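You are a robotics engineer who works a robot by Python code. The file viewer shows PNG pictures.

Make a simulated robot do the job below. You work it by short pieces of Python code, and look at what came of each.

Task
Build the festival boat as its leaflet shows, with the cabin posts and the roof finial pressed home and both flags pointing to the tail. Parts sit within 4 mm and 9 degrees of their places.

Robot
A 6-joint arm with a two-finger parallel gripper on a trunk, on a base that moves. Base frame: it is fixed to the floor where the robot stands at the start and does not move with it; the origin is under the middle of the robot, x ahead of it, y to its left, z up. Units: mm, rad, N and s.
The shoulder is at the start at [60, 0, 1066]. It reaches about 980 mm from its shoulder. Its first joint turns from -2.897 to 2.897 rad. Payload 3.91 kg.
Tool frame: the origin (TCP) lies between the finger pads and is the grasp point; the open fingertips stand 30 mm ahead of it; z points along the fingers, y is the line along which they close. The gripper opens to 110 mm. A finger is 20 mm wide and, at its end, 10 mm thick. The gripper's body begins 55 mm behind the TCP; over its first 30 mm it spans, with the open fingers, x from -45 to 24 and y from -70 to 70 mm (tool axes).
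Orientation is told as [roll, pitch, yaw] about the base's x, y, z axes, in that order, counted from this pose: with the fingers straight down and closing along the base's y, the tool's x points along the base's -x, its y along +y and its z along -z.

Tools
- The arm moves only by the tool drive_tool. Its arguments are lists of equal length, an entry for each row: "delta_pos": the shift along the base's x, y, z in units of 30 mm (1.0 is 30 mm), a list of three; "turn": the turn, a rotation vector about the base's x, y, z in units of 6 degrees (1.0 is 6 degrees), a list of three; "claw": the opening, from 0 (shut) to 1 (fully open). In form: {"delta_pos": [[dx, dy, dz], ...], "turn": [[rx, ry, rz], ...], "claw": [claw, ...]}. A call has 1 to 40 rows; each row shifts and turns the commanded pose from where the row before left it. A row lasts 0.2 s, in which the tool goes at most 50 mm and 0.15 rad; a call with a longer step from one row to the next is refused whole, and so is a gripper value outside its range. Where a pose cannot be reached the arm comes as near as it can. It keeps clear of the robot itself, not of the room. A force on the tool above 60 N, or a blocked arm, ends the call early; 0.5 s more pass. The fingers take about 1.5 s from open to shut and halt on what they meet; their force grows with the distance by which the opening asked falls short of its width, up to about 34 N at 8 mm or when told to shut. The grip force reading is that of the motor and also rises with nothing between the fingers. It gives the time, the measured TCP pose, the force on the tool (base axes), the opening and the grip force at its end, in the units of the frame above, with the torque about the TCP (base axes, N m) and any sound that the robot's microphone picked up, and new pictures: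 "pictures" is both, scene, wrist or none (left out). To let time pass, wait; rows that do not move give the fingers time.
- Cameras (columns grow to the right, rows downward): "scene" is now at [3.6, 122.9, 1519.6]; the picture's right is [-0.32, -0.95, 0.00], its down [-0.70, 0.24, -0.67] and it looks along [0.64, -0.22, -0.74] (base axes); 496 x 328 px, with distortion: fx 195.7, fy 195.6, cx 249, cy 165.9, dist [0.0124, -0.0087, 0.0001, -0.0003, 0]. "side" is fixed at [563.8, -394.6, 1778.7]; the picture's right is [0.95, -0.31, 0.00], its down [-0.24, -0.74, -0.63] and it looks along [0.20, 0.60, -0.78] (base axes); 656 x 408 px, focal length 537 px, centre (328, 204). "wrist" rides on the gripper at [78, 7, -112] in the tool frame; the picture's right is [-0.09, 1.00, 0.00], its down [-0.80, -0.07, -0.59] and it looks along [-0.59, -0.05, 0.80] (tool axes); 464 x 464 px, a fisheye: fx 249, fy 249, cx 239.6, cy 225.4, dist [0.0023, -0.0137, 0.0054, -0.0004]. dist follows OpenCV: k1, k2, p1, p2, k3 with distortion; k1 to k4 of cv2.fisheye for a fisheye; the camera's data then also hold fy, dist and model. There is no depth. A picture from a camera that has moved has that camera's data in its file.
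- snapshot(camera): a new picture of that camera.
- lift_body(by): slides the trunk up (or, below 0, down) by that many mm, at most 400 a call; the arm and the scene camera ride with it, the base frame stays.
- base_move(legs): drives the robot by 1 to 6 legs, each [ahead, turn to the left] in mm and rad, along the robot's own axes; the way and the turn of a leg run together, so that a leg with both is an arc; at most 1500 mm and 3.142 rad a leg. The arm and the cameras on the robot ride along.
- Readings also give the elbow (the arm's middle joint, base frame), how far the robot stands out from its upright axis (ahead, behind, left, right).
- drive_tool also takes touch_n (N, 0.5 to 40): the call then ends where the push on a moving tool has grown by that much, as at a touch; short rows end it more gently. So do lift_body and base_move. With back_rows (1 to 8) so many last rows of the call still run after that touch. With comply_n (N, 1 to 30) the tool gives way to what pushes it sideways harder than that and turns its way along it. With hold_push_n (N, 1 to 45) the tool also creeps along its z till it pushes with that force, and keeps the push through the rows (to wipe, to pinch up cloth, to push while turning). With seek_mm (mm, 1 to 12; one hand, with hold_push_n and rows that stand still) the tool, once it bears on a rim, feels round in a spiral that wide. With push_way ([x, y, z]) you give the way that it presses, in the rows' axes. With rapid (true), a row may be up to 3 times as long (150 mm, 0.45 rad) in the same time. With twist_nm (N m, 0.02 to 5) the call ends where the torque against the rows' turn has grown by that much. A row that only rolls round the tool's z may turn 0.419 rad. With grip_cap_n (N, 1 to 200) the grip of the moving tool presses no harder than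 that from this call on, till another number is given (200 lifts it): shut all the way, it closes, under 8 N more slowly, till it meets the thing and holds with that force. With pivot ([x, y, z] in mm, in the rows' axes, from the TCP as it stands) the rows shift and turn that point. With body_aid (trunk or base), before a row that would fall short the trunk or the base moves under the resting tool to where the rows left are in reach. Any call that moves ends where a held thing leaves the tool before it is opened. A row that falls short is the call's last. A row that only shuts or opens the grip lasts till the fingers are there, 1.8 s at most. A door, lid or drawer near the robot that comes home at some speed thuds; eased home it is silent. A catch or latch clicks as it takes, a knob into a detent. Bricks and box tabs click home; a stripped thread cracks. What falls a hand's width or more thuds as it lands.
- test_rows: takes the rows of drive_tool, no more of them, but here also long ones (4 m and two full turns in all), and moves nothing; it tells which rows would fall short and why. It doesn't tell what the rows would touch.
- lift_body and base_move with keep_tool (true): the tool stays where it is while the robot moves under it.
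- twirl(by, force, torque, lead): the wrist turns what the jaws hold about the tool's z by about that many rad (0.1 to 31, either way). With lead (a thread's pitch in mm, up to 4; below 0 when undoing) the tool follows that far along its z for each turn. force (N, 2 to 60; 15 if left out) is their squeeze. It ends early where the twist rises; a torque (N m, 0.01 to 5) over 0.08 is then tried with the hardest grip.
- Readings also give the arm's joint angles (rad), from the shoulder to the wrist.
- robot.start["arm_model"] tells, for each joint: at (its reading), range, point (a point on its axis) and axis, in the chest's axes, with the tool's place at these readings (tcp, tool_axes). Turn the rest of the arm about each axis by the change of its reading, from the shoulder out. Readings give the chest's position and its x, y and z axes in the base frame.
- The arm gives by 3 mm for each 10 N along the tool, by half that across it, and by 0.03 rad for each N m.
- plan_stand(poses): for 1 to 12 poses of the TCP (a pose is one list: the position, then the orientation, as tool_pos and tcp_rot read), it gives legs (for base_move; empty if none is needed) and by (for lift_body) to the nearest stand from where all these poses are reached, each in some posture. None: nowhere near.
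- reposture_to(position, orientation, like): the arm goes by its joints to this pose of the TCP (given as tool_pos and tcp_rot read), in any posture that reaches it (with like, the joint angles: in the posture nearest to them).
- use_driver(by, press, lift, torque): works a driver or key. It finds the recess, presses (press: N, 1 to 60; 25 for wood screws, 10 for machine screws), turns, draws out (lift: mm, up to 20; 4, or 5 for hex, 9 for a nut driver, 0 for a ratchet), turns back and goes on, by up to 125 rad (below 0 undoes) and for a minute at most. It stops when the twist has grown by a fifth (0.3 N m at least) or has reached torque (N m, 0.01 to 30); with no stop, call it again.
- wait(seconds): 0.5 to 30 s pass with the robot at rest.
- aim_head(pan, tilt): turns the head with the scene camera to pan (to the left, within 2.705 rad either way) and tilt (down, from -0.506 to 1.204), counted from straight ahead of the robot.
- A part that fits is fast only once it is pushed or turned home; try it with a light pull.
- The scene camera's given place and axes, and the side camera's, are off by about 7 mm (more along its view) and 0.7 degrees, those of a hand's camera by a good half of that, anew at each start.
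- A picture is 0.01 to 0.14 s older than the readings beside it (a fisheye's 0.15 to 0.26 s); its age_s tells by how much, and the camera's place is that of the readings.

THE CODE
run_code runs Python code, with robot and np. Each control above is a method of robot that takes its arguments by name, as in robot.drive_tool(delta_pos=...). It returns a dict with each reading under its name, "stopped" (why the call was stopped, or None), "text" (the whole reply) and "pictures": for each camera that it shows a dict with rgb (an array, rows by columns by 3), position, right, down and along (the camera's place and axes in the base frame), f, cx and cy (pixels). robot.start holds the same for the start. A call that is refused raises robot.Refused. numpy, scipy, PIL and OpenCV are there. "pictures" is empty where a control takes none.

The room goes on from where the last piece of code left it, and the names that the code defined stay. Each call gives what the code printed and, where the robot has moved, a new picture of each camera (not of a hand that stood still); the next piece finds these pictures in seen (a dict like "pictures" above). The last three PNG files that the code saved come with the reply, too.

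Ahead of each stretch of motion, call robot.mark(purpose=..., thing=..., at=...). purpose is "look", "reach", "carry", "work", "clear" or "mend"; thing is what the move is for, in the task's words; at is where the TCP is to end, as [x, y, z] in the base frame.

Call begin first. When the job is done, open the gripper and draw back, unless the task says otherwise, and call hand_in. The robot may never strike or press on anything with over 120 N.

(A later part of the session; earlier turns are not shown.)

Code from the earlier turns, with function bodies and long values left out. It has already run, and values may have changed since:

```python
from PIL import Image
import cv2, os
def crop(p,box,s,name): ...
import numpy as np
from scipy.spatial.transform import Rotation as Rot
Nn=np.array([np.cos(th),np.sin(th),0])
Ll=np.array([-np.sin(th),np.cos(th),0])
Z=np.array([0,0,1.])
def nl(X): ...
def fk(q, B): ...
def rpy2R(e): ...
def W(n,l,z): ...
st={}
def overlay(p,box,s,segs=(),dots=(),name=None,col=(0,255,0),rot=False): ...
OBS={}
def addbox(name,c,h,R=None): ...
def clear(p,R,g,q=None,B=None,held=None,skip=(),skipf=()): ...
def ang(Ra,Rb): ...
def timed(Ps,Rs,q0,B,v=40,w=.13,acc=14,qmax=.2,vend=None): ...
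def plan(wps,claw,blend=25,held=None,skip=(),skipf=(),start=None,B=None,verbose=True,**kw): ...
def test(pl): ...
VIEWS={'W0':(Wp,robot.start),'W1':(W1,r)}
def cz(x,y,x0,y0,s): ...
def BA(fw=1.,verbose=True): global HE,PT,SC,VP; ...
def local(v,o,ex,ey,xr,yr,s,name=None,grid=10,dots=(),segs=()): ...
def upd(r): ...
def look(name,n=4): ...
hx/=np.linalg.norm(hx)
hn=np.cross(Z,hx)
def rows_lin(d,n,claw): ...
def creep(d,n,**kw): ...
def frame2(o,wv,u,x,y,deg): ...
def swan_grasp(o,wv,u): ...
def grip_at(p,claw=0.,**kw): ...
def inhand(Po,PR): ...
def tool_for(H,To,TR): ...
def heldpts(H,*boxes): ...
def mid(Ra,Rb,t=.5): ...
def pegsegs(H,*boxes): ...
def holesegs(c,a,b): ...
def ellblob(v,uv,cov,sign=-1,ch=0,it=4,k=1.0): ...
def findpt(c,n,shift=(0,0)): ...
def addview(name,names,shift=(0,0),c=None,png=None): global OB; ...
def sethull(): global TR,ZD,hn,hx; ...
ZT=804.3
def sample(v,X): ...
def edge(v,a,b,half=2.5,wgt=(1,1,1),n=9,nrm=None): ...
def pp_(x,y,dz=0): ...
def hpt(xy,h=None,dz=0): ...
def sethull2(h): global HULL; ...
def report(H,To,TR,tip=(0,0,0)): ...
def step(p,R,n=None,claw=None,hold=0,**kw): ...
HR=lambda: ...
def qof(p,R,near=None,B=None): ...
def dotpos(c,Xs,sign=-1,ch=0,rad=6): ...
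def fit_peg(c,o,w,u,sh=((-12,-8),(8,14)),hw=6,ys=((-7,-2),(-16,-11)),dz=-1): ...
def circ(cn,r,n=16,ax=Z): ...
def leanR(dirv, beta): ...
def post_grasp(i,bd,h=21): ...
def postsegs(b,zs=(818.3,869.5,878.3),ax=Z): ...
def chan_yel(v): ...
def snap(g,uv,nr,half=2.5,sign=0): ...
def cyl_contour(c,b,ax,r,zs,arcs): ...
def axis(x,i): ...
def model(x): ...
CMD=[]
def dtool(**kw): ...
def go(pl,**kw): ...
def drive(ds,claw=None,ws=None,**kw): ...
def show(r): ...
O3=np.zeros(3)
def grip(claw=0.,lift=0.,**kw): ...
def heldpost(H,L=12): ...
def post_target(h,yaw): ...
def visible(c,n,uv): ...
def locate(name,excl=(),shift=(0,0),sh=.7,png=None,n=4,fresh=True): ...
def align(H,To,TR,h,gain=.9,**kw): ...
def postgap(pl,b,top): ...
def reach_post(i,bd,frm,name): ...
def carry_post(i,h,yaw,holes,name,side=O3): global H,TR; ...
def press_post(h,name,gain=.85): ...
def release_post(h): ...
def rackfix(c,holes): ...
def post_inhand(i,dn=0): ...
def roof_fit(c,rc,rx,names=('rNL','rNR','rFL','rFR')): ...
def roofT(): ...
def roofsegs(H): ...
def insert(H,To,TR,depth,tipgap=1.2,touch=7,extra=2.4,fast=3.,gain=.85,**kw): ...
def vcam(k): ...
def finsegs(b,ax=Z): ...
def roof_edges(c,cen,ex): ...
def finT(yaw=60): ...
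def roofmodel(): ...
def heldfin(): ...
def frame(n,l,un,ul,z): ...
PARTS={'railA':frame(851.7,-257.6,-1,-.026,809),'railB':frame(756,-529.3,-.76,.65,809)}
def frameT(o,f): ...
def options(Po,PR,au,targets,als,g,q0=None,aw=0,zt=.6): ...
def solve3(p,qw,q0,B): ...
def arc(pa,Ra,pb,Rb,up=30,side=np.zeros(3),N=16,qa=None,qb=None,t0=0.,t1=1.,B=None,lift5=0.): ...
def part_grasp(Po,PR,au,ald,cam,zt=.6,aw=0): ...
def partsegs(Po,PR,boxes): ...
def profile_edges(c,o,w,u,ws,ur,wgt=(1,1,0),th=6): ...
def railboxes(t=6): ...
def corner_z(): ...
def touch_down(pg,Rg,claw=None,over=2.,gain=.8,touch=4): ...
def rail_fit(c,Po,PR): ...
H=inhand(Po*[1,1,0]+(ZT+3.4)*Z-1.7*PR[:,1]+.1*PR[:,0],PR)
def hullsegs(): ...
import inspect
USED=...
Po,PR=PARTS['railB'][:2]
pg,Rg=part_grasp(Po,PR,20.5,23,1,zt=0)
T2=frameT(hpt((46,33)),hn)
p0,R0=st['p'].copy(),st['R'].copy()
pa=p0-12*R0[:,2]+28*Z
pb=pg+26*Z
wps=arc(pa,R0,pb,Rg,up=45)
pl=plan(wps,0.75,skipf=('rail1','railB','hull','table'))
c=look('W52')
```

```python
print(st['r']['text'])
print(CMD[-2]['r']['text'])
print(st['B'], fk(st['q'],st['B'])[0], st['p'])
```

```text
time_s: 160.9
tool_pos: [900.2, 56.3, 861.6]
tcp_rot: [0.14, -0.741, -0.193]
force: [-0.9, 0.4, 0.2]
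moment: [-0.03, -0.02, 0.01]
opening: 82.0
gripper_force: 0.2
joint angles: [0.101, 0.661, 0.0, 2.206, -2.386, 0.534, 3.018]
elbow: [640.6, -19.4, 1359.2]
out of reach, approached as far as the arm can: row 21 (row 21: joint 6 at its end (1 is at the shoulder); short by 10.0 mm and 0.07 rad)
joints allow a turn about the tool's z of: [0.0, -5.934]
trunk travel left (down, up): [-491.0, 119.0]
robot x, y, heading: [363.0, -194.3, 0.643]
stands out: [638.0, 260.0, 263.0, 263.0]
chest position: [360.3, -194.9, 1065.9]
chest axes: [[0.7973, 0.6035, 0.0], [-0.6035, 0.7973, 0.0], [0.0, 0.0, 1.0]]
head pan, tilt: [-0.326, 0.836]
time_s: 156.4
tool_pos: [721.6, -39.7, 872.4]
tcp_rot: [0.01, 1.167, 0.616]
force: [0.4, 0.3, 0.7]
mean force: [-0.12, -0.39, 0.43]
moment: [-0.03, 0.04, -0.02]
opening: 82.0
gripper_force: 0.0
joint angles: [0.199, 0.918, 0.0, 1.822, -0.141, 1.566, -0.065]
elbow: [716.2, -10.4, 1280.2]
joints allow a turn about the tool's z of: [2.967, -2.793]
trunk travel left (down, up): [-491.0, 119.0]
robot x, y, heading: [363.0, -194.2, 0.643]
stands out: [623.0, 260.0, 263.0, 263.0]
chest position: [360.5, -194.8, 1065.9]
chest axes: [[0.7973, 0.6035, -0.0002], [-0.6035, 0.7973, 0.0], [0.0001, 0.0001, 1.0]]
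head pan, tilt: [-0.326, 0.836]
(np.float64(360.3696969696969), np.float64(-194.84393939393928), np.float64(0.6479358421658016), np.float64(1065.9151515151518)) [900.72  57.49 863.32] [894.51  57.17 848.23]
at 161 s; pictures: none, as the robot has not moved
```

```python
R0=np.diag([-1.,1.,-1.])
r=st['r']; print(rpy2R(r['tcp_rot']), fk(st['q'],st['B'])[1])
# which globals do my helpers rely on?
import types,builtins
used=set()
def names(co):
    s=set(co.co_names)
    for k in co.co_consts:
        if isinstance(k,types.CodeType): s|=names(k)
    return s
for k,f in list(globals().items()):
    if isinstance(f,types.FunctionType) and f.__globals__ is globals():
        for n in names(f.__code__):
            if n in globals() and not isinstance(globals()[n],(types.FunctionType,types.ModuleType,type)): used.add(n)
print(sorted(used))
c=look('W52')
im=overlay(c,(100,60,380,340),3,partsegs(Po+[0,0,ZT+3.5-Po[2]],PR,railboxes(7)),name='b.png')
print(nl(st['p']),np.degrees(ang(st['R'],Rg)))
```

```text
[[-0.72  0.1   0.68]
 [ 0.14  0.99  0.01]
 [-0.68  0.1  -0.73]] [[-0.72  0.1   0.69]
 [ 0.14  0.99  0.01]
 [-0.68  0.1  -0.73]]
['AM', 'BODY', 'BS', 'CAMS', 'CMD', 'E0', 'F0', 'FING', 'FO', 'FT', 'FW', 'H', 'HE', 'HM', 'HS', 'HULL', 'JI', 'L1', 'L2', 'LOG', 'LT', 'Ll', 'Nn', 'O3', 'OB', 'OBS', 'PLn', 'PN', 'PT', 'PZ', 'R0', 'RH', 'RN', 'S0', 'SC', 'T', 'TR', 'USED', 'VIEWS', 'VP', 'W1', 'Z', 'ZD', 'ZT', 'ZTIP', 'a1', 'a2', 'axs', 'base', 'c_', 'hn', 'hx', 'ms', 'o8', 'order', 'parts', 'pts', 'qat', 'r_', 'rng', 'robot', 'st', 't_', 'u3', 'vw', 'w3', 'x']
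[[ 742.43 -512.34  862.41]] 21.113693773766343
at 161 s; pictures: b.png
```

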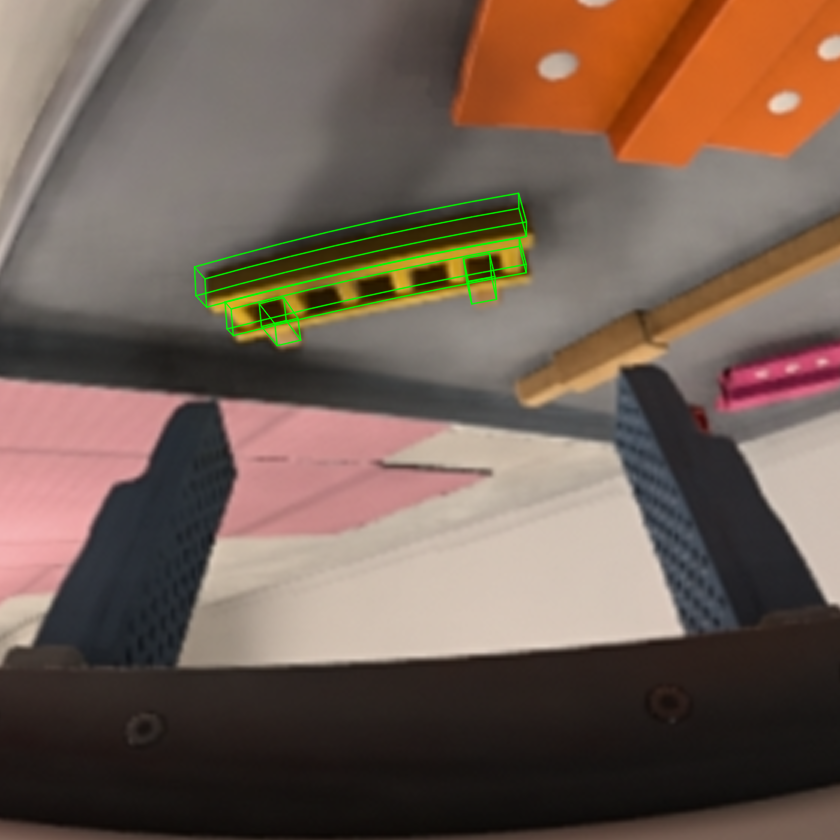

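```python
import copy
CONST={k:copy.deepcopy(globals()[k]) for k in ['BODY','E0','F0','FING','FW','HE','JI','L1','L2','LT','Ll','Nn','O3','PN','R0','RN','Z','ZD','ZT','ZTIP','a1','a2','rng']}
def guard():
    for k,v in CONST.items():
        a=globals()[k]
        ok=all(np.array_equal(x_,y_) for x_,y_ in zip(a,v)) if k=='HE' else np.array_equal(np.array(a),np.array(v))
        assert ok,'constant changed: '+k
_dtool=dtool
def dtool(**kw):
    guard(); return _dtool(**kw)
upd(st['r'])
c=look('W52')
Po2=Po.copy(); Po2[2]=ZT+3.5
local(c,Po2+3.5*Z,PR[:,0],PR[:,1],(-50,50),(-25,40),8,'a.png')
pb=pg+24*Z
wps=arc(st['p'],st['R'],pb,Rg,up=0)[1:]
pl=plan(wps,0.75,skipf=('railB',))
test(pl); print(pl['qs'])
```

```text
rows 11 joint margin -0.01 min|q5| 0.22 q end [ 0.17  0.64  2.06 -1.12  0.22  1.59] clear [(18.2, ('fing', 'rimR'), 11), (23.6, ('fing', 'table'), 7), (33.9, ('fing', 'rimN'), 11), (34.8, ('body', 'hull'), 1)]
every row is in reach
[[ 0.1   0.66  2.21 -2.38  0.53  3.01]
 [ 0.1   0.66  2.2  -2.35  0.52  2.98]
 [ 0.1   0.66  2.19 -2.27  0.5   2.88]
 [ 0.09  0.66  2.16 -2.12  0.46  2.72]
 [ 0.09  0.65  2.14 -1.96  0.42  2.54]
 [ 0.1   0.65  2.11 -1.79  0.38  2.35]
 [ 0.11  0.65  2.09 -1.63  0.34  2.17]
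 [ 0.13  0.64  2.08 -1.46  0.3   1.98]
 [ 0.14  0.64  2.07 -1.32  0.26  1.82]
 [ 0.16  0.64  2.06 -1.22  0.24  1.7 ]
 [ 0.16  0.64  2.06 -1.15  0.22  1.63]
 [ 0.17  0.64  2.06 -1.12  0.22  1.59]]
at 161 s; pictures: scene, wrist, side, a.png
```

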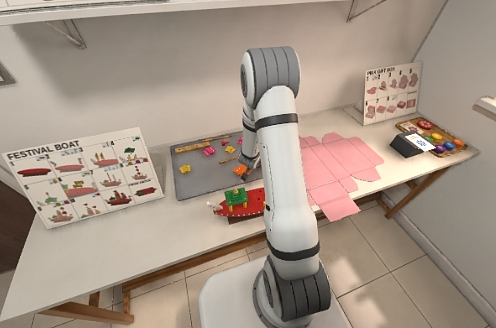

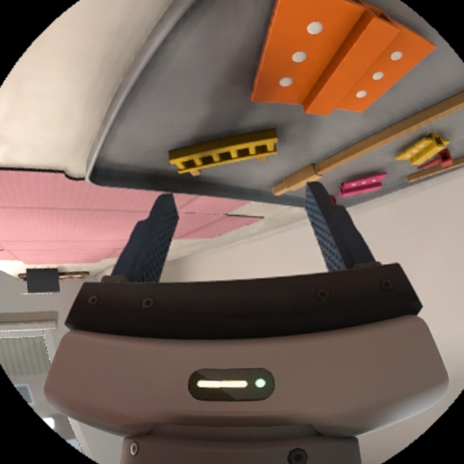

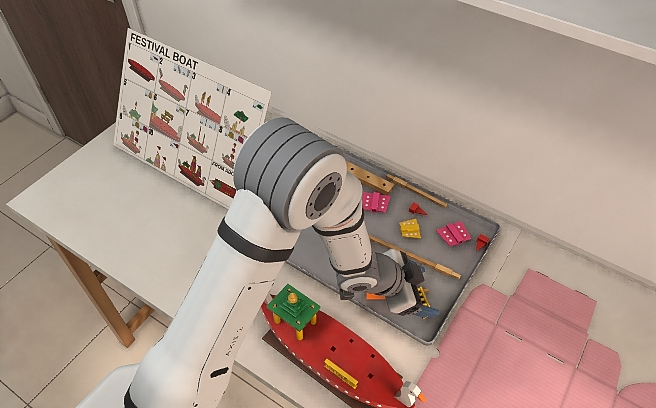

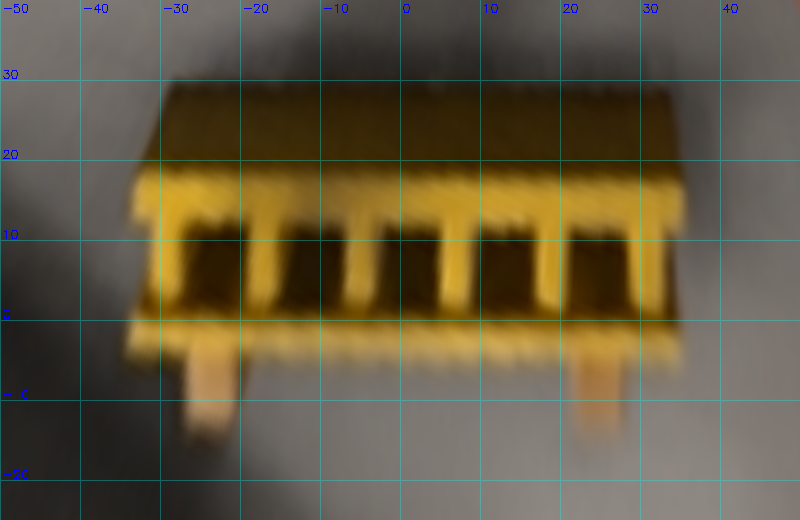

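```python
Po=Po2+1*PR[:,0]-3*PR[:,1]
pg,Rg=part_grasp(Po,PR,20.5,23,1,zt=0)
pb=pg+22*Z
robot.mark(purpose='reach',thing='railing 2',at=pg.tolist())
pl=plan(arc(st['p'],st['R'],pb,Rg,up=0)[1:],0.75,skipf=('railB',))
r=go(pl)
c=look('W53')
local(c,Po+3.5*Z,PR[:,0],PR[:,1],(-50,50),(-25,40),8,'a.png')
im=overlay(c,(130,110,350,270),4,partsegs(Po,PR,railboxes(7)),name='b.png')
```

```text
rows 11 joint margin -0.01 min|q5| 0.22 q end [ 0.17  0.64  2.05 -1.11  0.22  1.59] clear [(15.9, ('fing', 'rimR'), 11), (22.1, ('fing', 'table'), 7), (34.9, ('body', 'hull'), 1), (35.9, ('body', 'cabin'), 1)]
stop:  | t 163.4 nl [ 742.07 -514.64  857.16] F(nlz) [ 0.5  -0.01 -0.3 ] M [-0.04, 0.02, 0.02] open 82.0 grip 0.1 q [ 0.16  0.65  2.04 -1.1   0.23  1.58]
   off target nlz [ 0.64  0.89 -0.67] deg 0.49
at 163 s; pictures: scene, wrist, side, a.png, b.png
```

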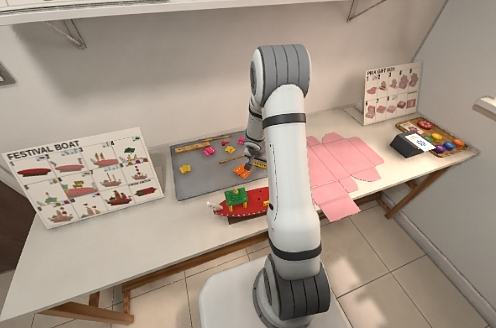

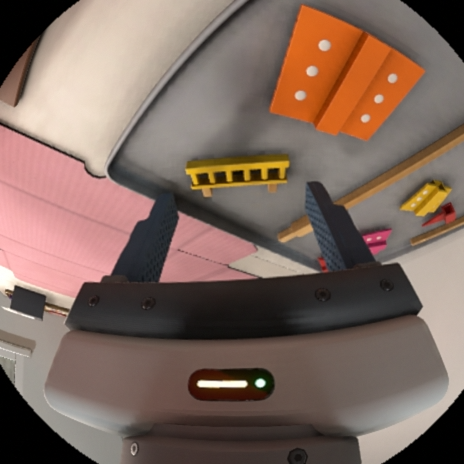

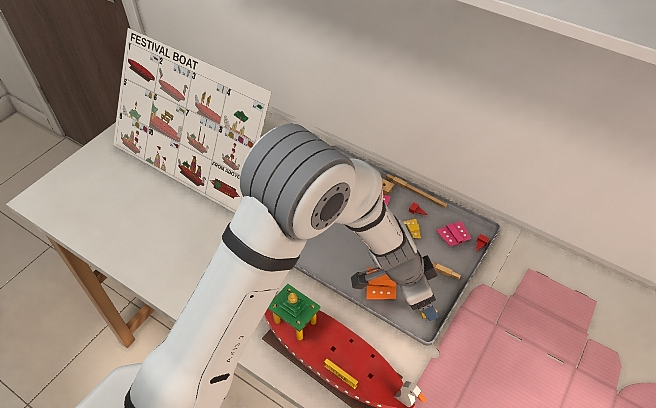

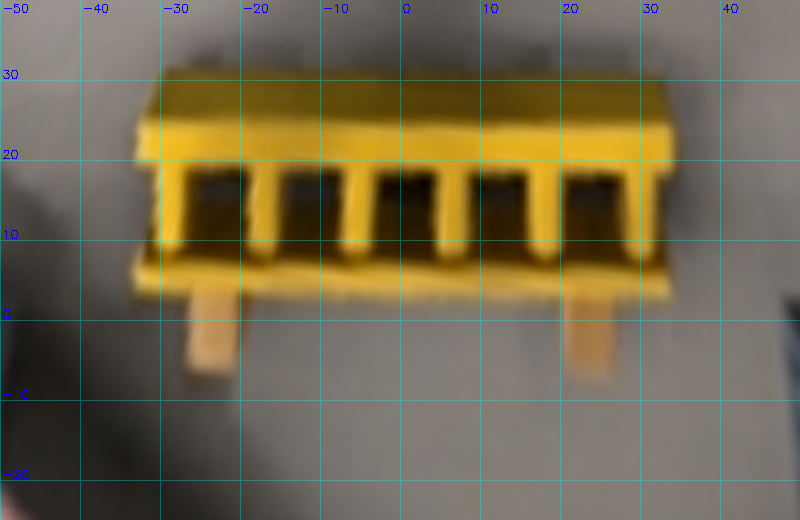

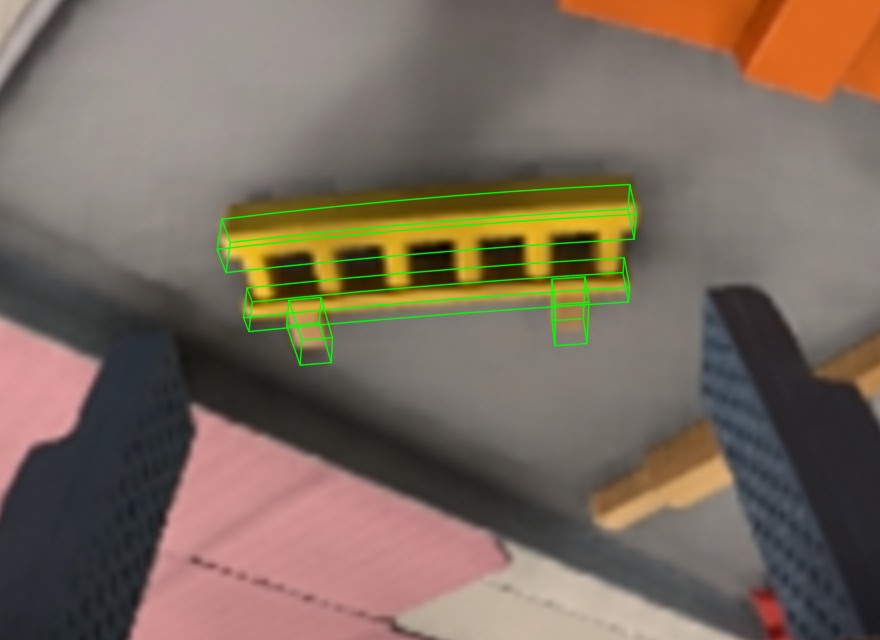

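```python
Po=Po+0.3*PR[:,0]+2.3*PR[:,1]
pg,Rg=part_grasp(Po,PR,20.5,23,1,zt=0)
print(clear(pg,Rg,82,qof(pg,Rg),st['B'])[:4])
r=touch_down(pg,Rg)
c=look('W54')
local(c,Po+3.5*Z,PR[:,0],PR[:,1],(-50,50),(-25,40),8,'a.png')
im=overlay(c,(130,140,350,270),4,partsegs(Po,PR,railboxes(7)),name='b.png')
```

```text
[(0.7, 'fing', 'table'), (3.9, 'fing', 'rimR'), (6.2, 'fing', 'railB'), (23.9, 'fing', 'rimN')]
stop:  | t 165.8 nl [ 740.23 -514.82  835.13] F(nlz) [-0.16  0.12  1.6 ] M [-0.09, -0.01, 0.01] open 82.0 grip 0.2 q [ 0.17  0.69  2.04 -1.29  0.2   1.78]
   vs plan [ 0.34 -1.01 -0.69] corner z 803.52
at 166 s; pictures: scene, wrist, side, a.png, b.png
```

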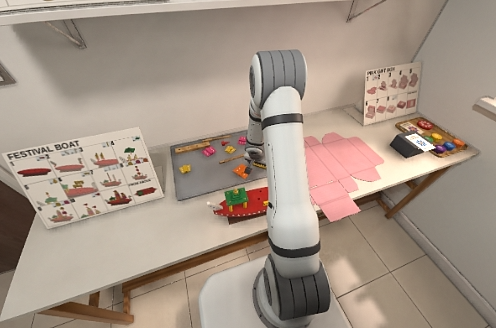

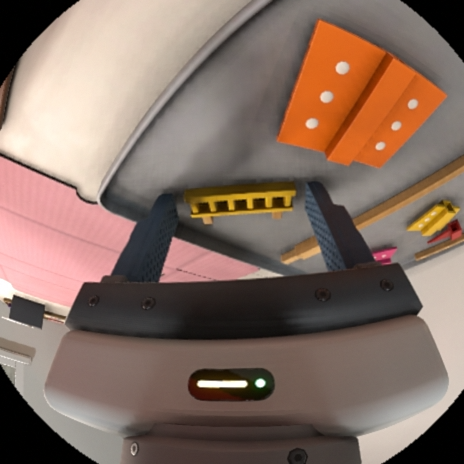

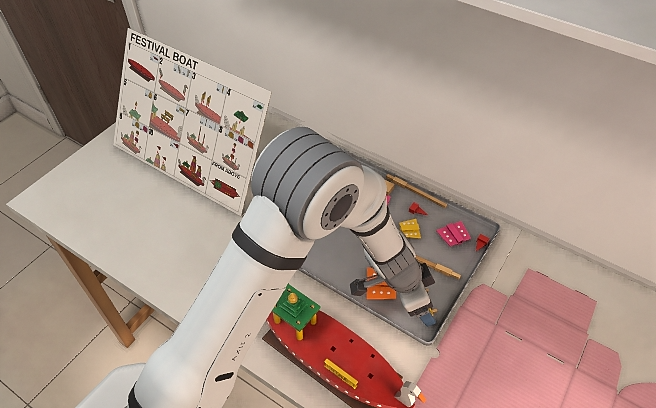

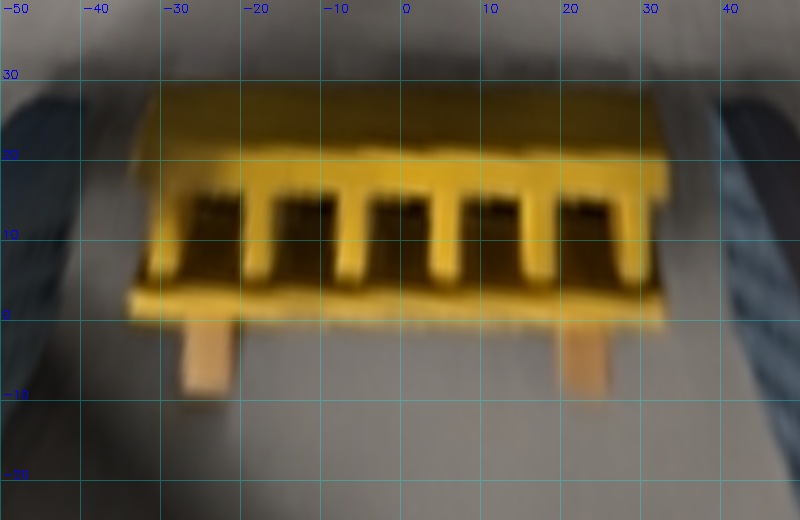

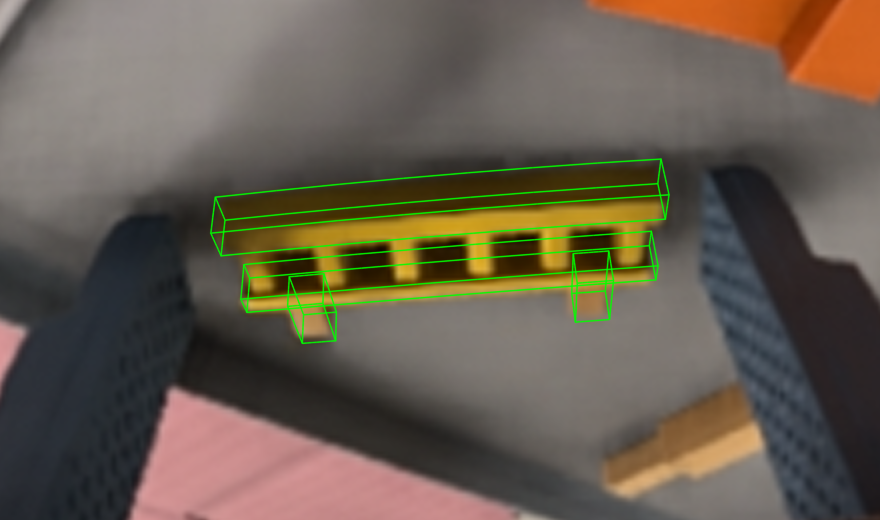

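```python
r=grip(0.,0.4,pictures='wrist')
c=look('W55')
H1=H
H=inhand(Po,PR); print('H',H[0],'old',H1[0])
# centre along the jaws
H=(H[0]*[1,0,1],H1[1].copy()); 
im=overlay(c,(150,160,330,250),5,pegsegs(H,*railboxes(7)),name='b.png')
crop(c,(150,160,330,250),5,'a.png')
print(np.degrees(Rot.from_matrix(inhand(Po,PR)[1]@H1[1].T).as_rotvec()))
```

```text
stop:  | t 167.0 nl [ 740.5  -514.49  835.53] F(nlz) [-0.71 -0.58  1.2 ] M [0.02, -0.02, 0.0] open 67.2 grip 33.5 q [ 0.16  0.69  2.04 -1.3   0.2   1.78]
H [-9.58  0.16 34.14] old [-11.27  -0.05  35.66]
[ 0.1  -0.25 -0.29]
at 167 s; pictures: scene, wrist, side, b.png, a.png
```

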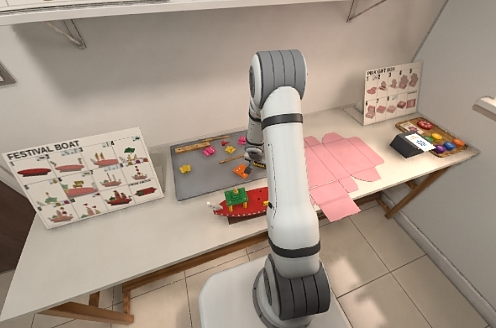

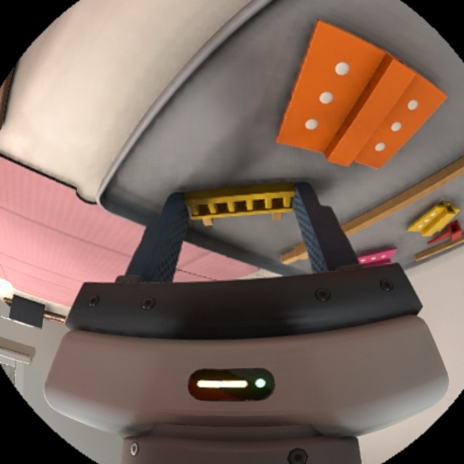

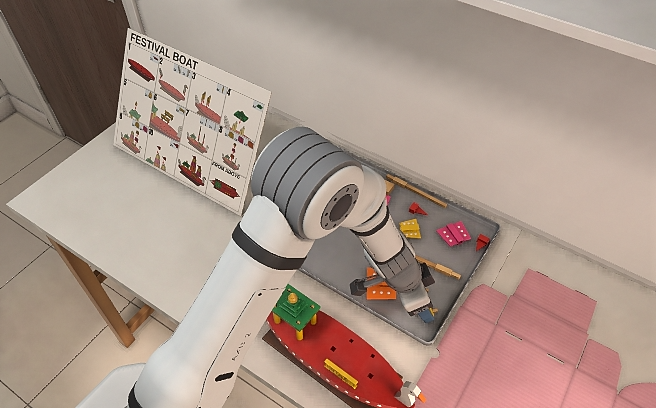

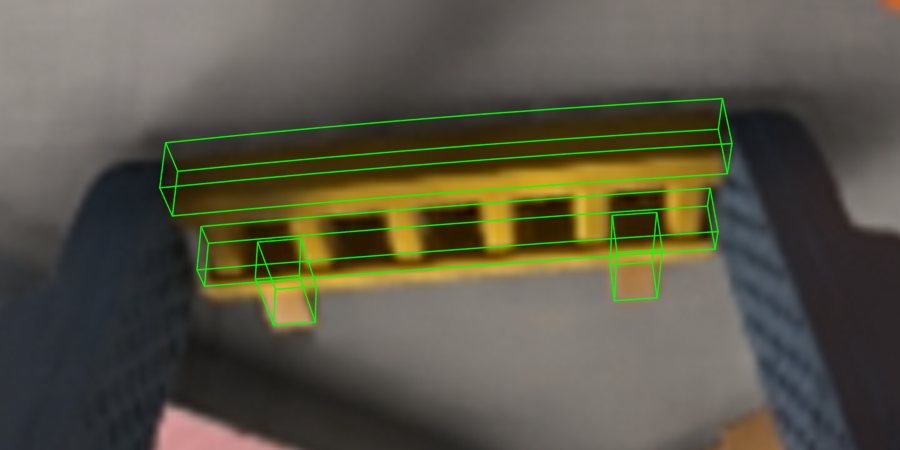

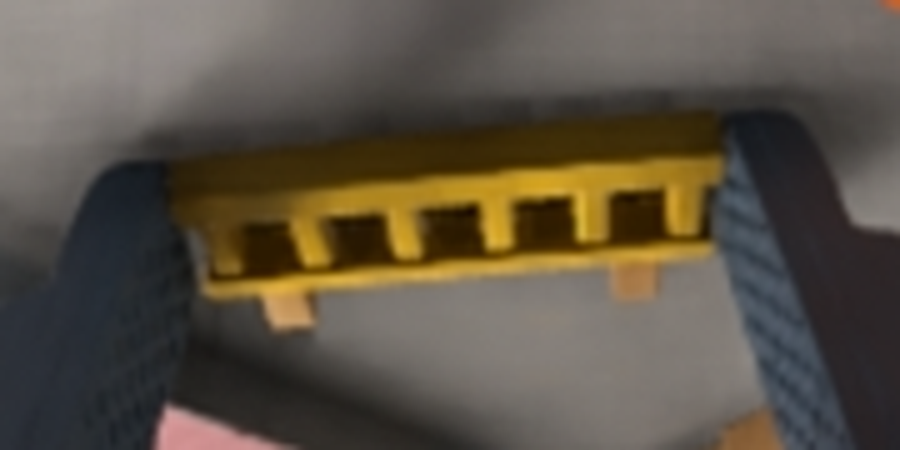

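```python
A=cv2.resize(VIEWS['W50'][0]['rgb'][165:240,170:310],None,fx=7,fy=7,interpolation=cv2.INTER_CUBIC)
Bq=cv2.resize(VIEWS['W55'][0]['rgb'][165:240,170:310],None,fx=7,fy=7,interpolation=cv2.INTER_CUBIC)
im=np.vstack([A,Bq])
for yy in range(0,75,10):
    for k in(0,1): cv2.line(im,(0,yy*7+k*525),(979,yy*7+k*525),(0,255,255),1)
Image.fromarray(im).save('a.png')
def yel(v): f=v['f32']; return (f[...,1]-f[...,2])/(f.sum(2)+30)
for nm in('W50','W55'):
    Y=yel(VIEWS[nm][0]); f=VIEWS[nm][0]['f32']
    print(nm,'col 236-239',np.round(f[183:222,236:239,1].mean(1)).astype(int))
    print(nm,'col 230-232',np.round(f[183:222,230:232,1].mean(1)).astype(int))
```

```text
W50 col 236-239 [ 98 173 178 174 173 172 172 174 172 152 110  68  53  52  65 112 173 187 155 100  86  86  83  80  80  76  65  49  34  29  44  58  56  54  54  54  55
  54  54]
W50 col 230-232 [ 79 144 166 169 167 166 167 168 169 163 139  82  54  52  52  51  49  47  47  51  51  51  49  47  46  45  40  35  37  36  42  51  54  52  50  50  52
  51  50]
W55 col 236-239 [ 46  42  39  36  35  36  39  40  40  40  38  50  96 128 137 137 136 120  83  33  34  35  31  30  32  34  36  36  45  89 137 166 161 133 121 122 122
 123 123]
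W55 col 230-232 [ 47  44  41  38  37  38  41  41  42  43  43  42  54  92 130 136 136 136 136 134 139 145 151 154 156 162 165 156 121  72 104 153 157 134 120 119 120
 121 121]
at 167 s; pictures: a.png
```

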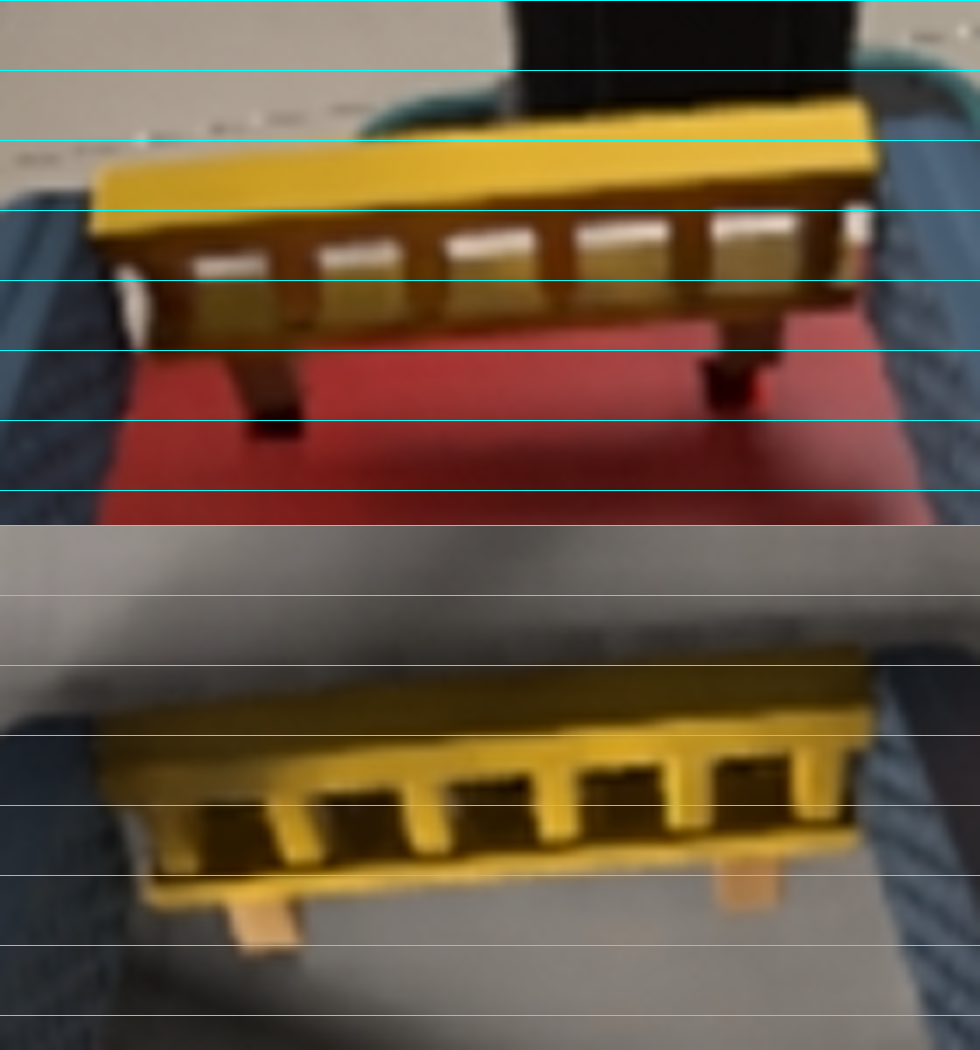

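```python
H=(H1[0]-0.6*H1[1][:,1]+0.3*H1[1][:,2],H1[1].copy())
OBS.pop('railB',None)
To,TR=frameT(hpt((46,33))+0.2*hx-1.0*hn,hn)
pq,Rq=tool_for(H,To+(12+5)*Z,TR)
held=heldpts(H,*railboxes(7))
pa=st['p']+22*Z
wps=arc(pa,st['R'],pq+22*Z,Rq,up=45)+[(pq,Rq)]
pl=plan(wps,0.,held=held,skipf=('table',),blend=15)
test(pl)
```

```text
rows 20 joint margin 0.25 min|q5| 0.20 q end [ 0.18  0.97  1.6  -0.13  1.74 -0.08] clear [(5.0, ('held', 'hull'), 20), (8.9, ('fing', 'rimR'), 1), (10.8, ('held', 'rimR'), 1), (21.8, ('fing', 'hull'), 20)]
every row is in reach
at 167 s; pictures: scene, wrist, side
```

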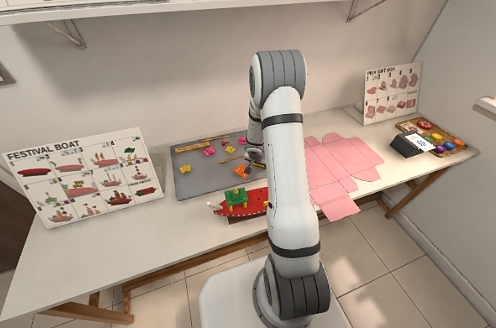

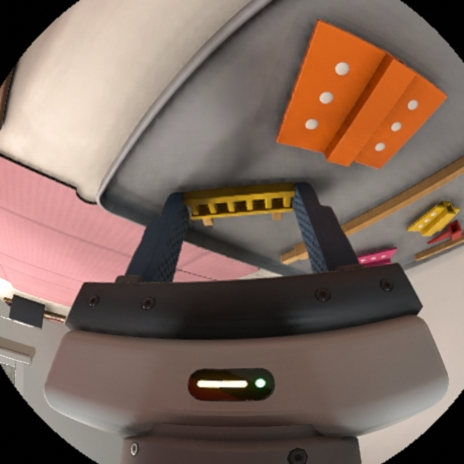

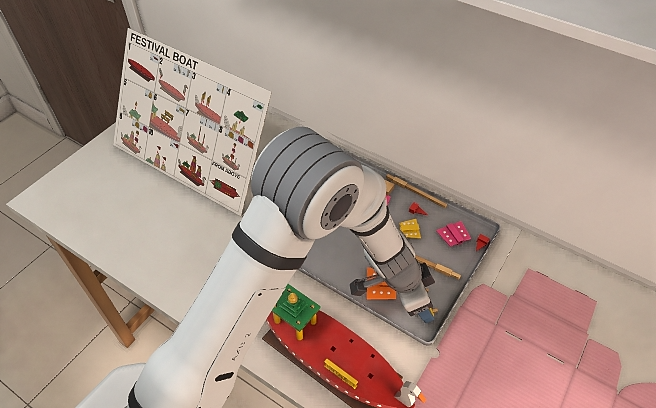

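```python
robot.mark(purpose='carry',thing='railing 2',at=tool_for(H,To,TR)[0].tolist())
r=go(pl)
c=look('W56')
report(H,To,TR,(0,-12,0))
off=0.2*hx-1.0*hn
segs=pegsegs(H,*railboxes(7))
for k in('hrTF','hrBF'): segs+=holesegs(PT[k]+off,3.2,3.2)
for k in('hm1','hm2'): segs+=holesegs(PT[k]+off,4.2,4.2)
segs+=partsegs(*frameT(hpt((46,-33))+off,hn),railboxes(7)[:2])
overlay(c,(160,110,330,250),6,segs,name='b.png'); crop(c,(160,110,330,250),6,'a.png')
```

```text
stop:  | t 171.5 nl [ 606.21 -481.71  890.69] F(nlz) [ 0.1  -0.84 -0.2 ] M [-0.03, 0.0, -0.02] open 67.2 grip 33.7 q [ 0.18  0.97  1.6  -0.13  1.74 -0.08]
   off target nlz [-1.29  0.08 -0.92] deg 0.29
tip - target (along, across, up): -0.26 -1.14 4.29  tilt deg about (along, across, up): 0.00 0.27 -0.18
at 171 s; pictures: scene, wrist, side, b.png, a.png
```

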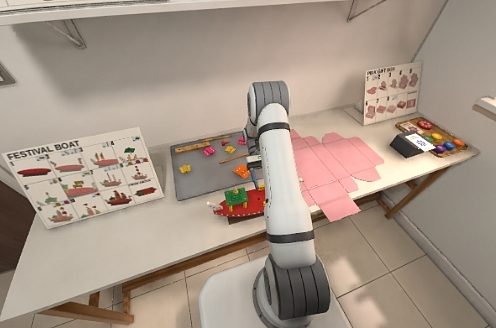

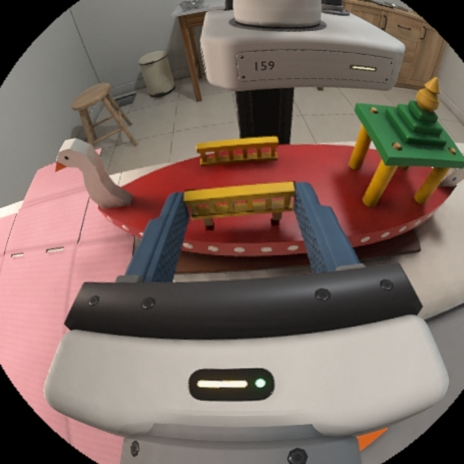

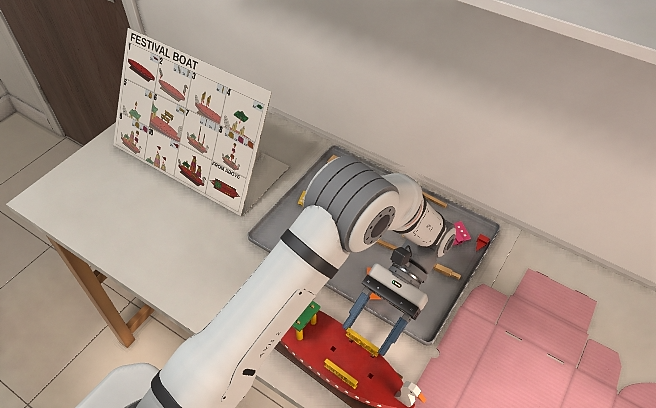

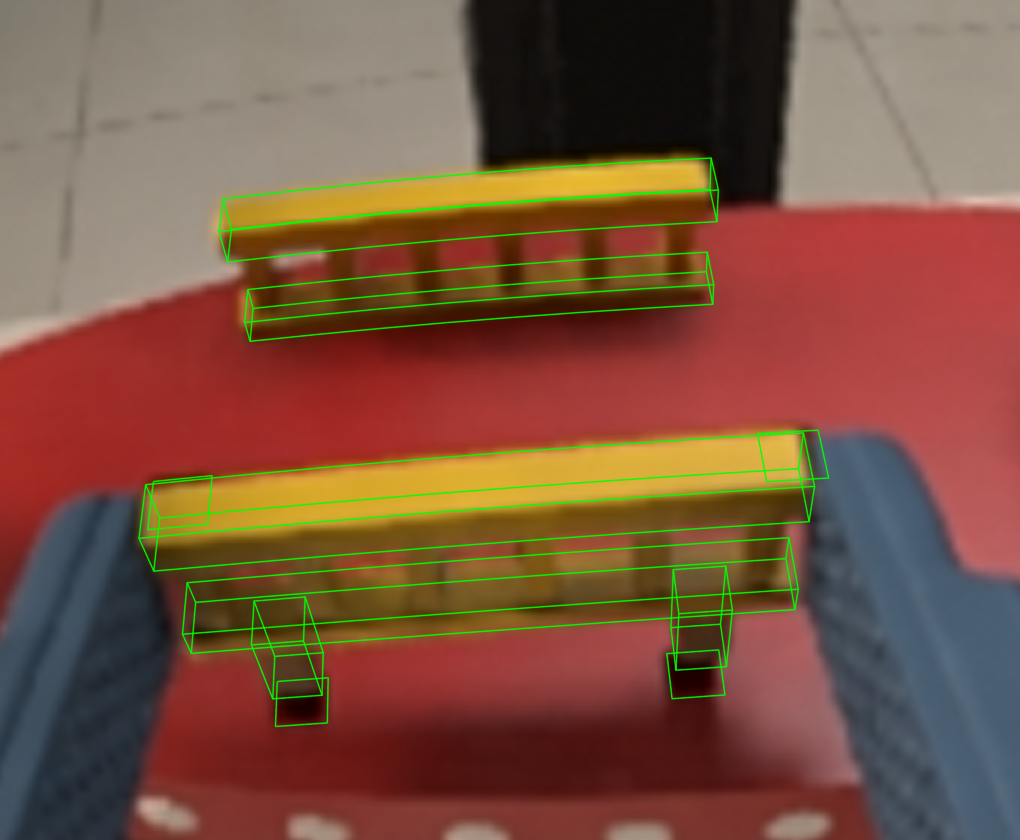

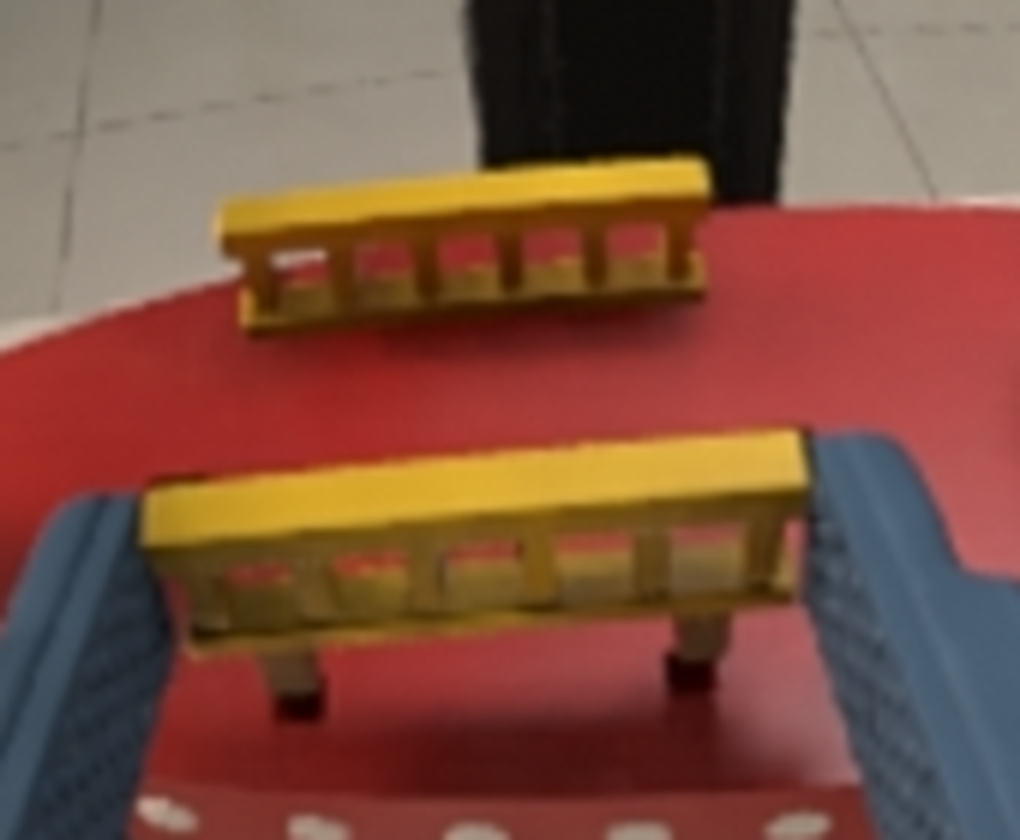

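```python
To=To+0.4*hx-0.6*hn
r=insert(H,To,TR,12)
c=look('W57'); crop(c,(160,110,330,250),6,'a.png')
```

```text
stop:  | t 174.3 nl [ 607.03 -481.94  874.33] F(nlz) [0.23 1.1  4.7 ] M [-0.18, 0.02, -0.02] open 67.2 grip 33.7 q [ 0.18  1.    1.58 -0.13  1.72 -0.07]
tip - target (along, across, up): -0.34 0.03 -0.15  tilt deg about (along, across, up): -0.26 0.01 -0.25
at 174 s; pictures: scene, wrist, side, a.png
```

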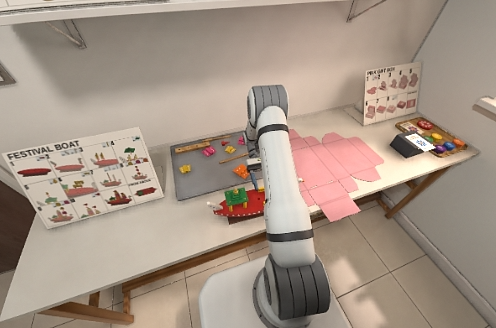

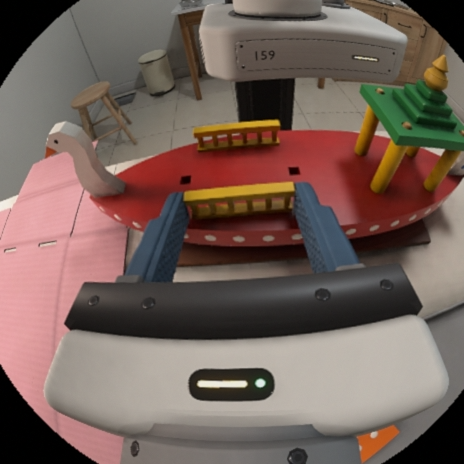

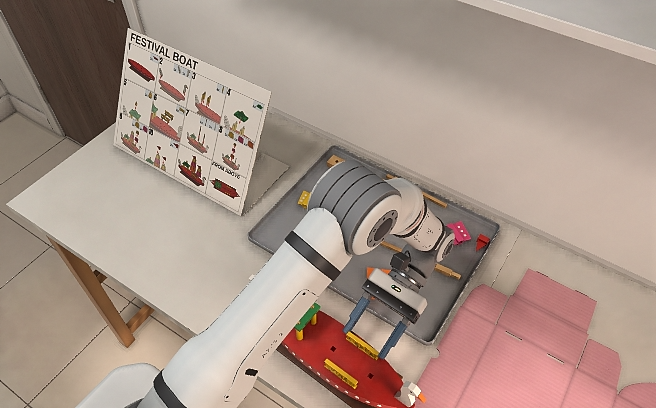

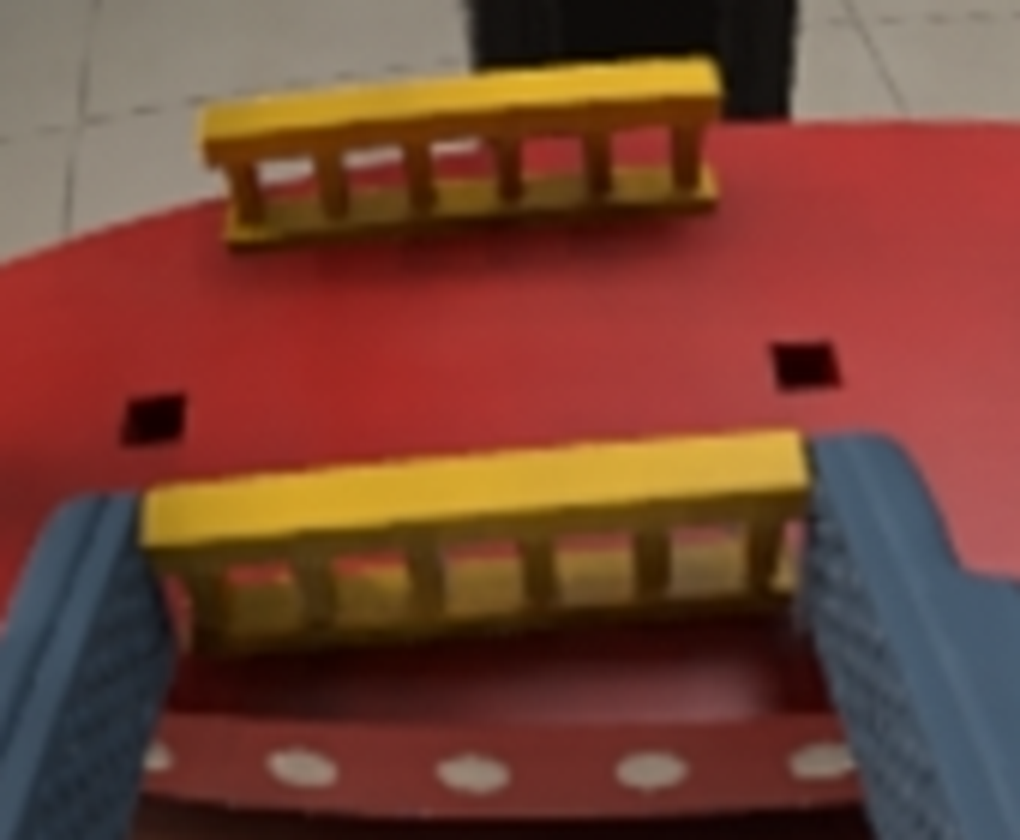

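```python
USED|={'hrTF','hrBF'}
addbox('rail2',hpt((46,33))+11*Z,(34,3.5,11),np.c_[hx,hn,Z])
c=locate('W57',fresh=False,sh=1.5)
for k in VIEWS:
    v=vcam(k); print(k,nl(v['position'])[0].round(0),nl(np.array(v['along']))[0].round(2))
```

```text
locate: tool d [ 0.1   0.01 -0.03] hull d [-1.52 -0.21] 0.14 deg res {'hm1': 0.02, 'hm2': 0.02}
W0 [ 137. -397. 1198.] [ 0.43 -0.41 -0.81]
W1 [ 512. -608. 1199.] [ 0.58 -0.07 -0.81]
W2 [ 758. -387. 1137.] [ 0.24 -0.1  -0.97]
W3 [ 743. -217. 1028.] [-0.1   0.05 -0.99]
W4 [ 763. -198.  963.] [-0.14  0.06 -0.99]
W5 [ 762. -197.  963.] [-0.14  0.06 -0.99]
W6 [ 761. -196.  963.] [-0.14  0.06 -0.99]
W7 [ 796. -214.  965.] [-0.15  0.03 -0.99]
W8 [ 796. -213.  964.] [-0.15  0.03 -0.99]
W9 [ 694. -619.  924.] [-0.98  0.14 -0.13]
W10 [ 693. -618.  920.] [-0.98  0.15 -0.13]
W11 [ 693. -619.  899.] [-0.98  0.15 -0.13]
W12 [ 911. -224.  981.] [-0.02  0.07 -1.  ]
W13 [ 911. -222.  968.] [-0.02  0.07 -1.  ]
W14 [ 910. -221.  968.] [-0.02  0.06 -1.  ]
W15 [ 718. -267.  916.] [-0.99  0.09 -0.06]
W16 [ 719. -265.  893.] [-0.99  0.08 -0.06]
W17 [ 882. -159. 1013.] [ 0.67 -0.06 -0.74]
W18 [ 883. -162.  966.] [ 0.67 -0.05 -0.74]
W19 [ 883. -161.  967.] [ 0.67 -0.05 -0.74]
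W20 [ 883. -159.  994.] [ 0.67 -0.05 -0.74]
W21 [ 530. -242. 1013.] [ 0.35 -0.57 -0.74]
W22 [ 529. -244. 1010.] [ 0.35 -0.57 -0.75]
W23 [ 530. -245.  997.] [ 0.35 -0.56 -0.75]
W24 [ 530. -245.  997.] [ 0.35 -0.57 -0.75]
W25 [ 883. -205.  968.] [ 0.66 -0.05 -0.75]
W26a [ 884. -205.  969.] [ 0.66 -0.06 -0.75]
W26 [ 487. -348. 1016.] [ 0.63 -0.21 -0.75]
W27 [ 488. -347.  998.] [ 0.63 -0.21 -0.75]
W28 [ 890. -249.  972.] [ 0.61 -0.06 -0.79]
W29a [ 892. -250.  973.] [ 0.61 -0.05 -0.79]
W29 [ 457. -341. 1018.] [ 0.59  0.17 -0.79]
W30 [ 458. -341. 1002.] [ 0.59  0.17 -0.79]
W31 [ 894. -297.  973.] [ 0.6  -0.06 -0.8 ]
W32a [ 893. -294.  973.] [ 0.6  -0.06 -0.8 ]
W32 [ 454. -382. 1020.] [ 0.6   0.07 -0.8 ]
W33 [ 454. -381. 1003.] [ 0.6   0.06 -0.8 ]
W34 [ 664. -291.  956.] [ 0.59 -0.06 -0.81]
W35 [ 666. -290.  939.] [ 0.59 -0.07 -0.81]
W36 [ 667. -290.  940.] [ 0.59 -0.07 -0.81]
W37 [ 477. -334. 1051.] [ 0.58 -0.1  -0.81]
W38 [ 478. -335. 1038.] [ 0.58 -0.1  -0.81]
W39 [ 478. -334. 1038.] [ 0.58 -0.1  -0.81]
W40 [ 897. -153.  949.] [ 0.75  0.01 -0.66]
W41 [ 899. -152.  920.] [ 0.76  0.01 -0.65]
W42 [ 900. -153.  920.] [ 0.76  0.02 -0.65]
W43 [ 492. -431. 1064.] [ 0.46  0.6  -0.65]
W44 [ 491. -431. 1057.] [ 0.46  0.6  -0.65]
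W45 [ 490. -430. 1046.] [ 0.47  0.6  -0.65]
W46 [ 489. -430. 1046.] [ 0.47  0.6  -0.65]
W47 [ 716. -254.  920.] [ 0.85 -0.03 -0.52]
W48 [ 714. -253.  903.] [ 0.85 -0.03 -0.52]
W49 [ 715. -253.  902.] [ 0.86 -0.03 -0.51]
W50 [ 610. -474. 1004.] [-0.52 -0.02 -0.86]
W51 [ 609. -475.  986.] [-0.51 -0.02 -0.86]
W52 [ 653. -419.  887.] [ 0.68 -0.7  -0.2 ]
W53 [ 662. -435.  923.] [ 0.61 -0.6  -0.51]
W54 [ 660. -436.  902.] [ 0.61 -0.6  -0.52]
W55 [ 660. -435.  902.] [ 0.61 -0.6  -0.52]
W56 [ 673. -479. 1004.] [-0.51 -0.02 -0.86]
W57 [ 674. -479.  988.] [-0.52 -0.02 -0.86]
at 174 s; pictures: none, as the robot has not moved
```

```python
def top(k,nr,lr,z,s,name=None,grid=20):
    # n upward, l to the left  (x=-l)
    return local(vcam(k) if isinstance(k,str) else k,W(0,0,z),-Ll,Nn,(-lr[1],-lr[0]),nr,s,name,grid)
top('W2',(660,1040),(-600,-110),811,2.4,'a.png')
top('W31',(880,1040),(-600,-200),811,3,'b.png')
top('W35',(700,1040),(-600,-200),811,3,'c.png')
```

```text
at 174 s; pictures: a.png, b.png, c.png
```

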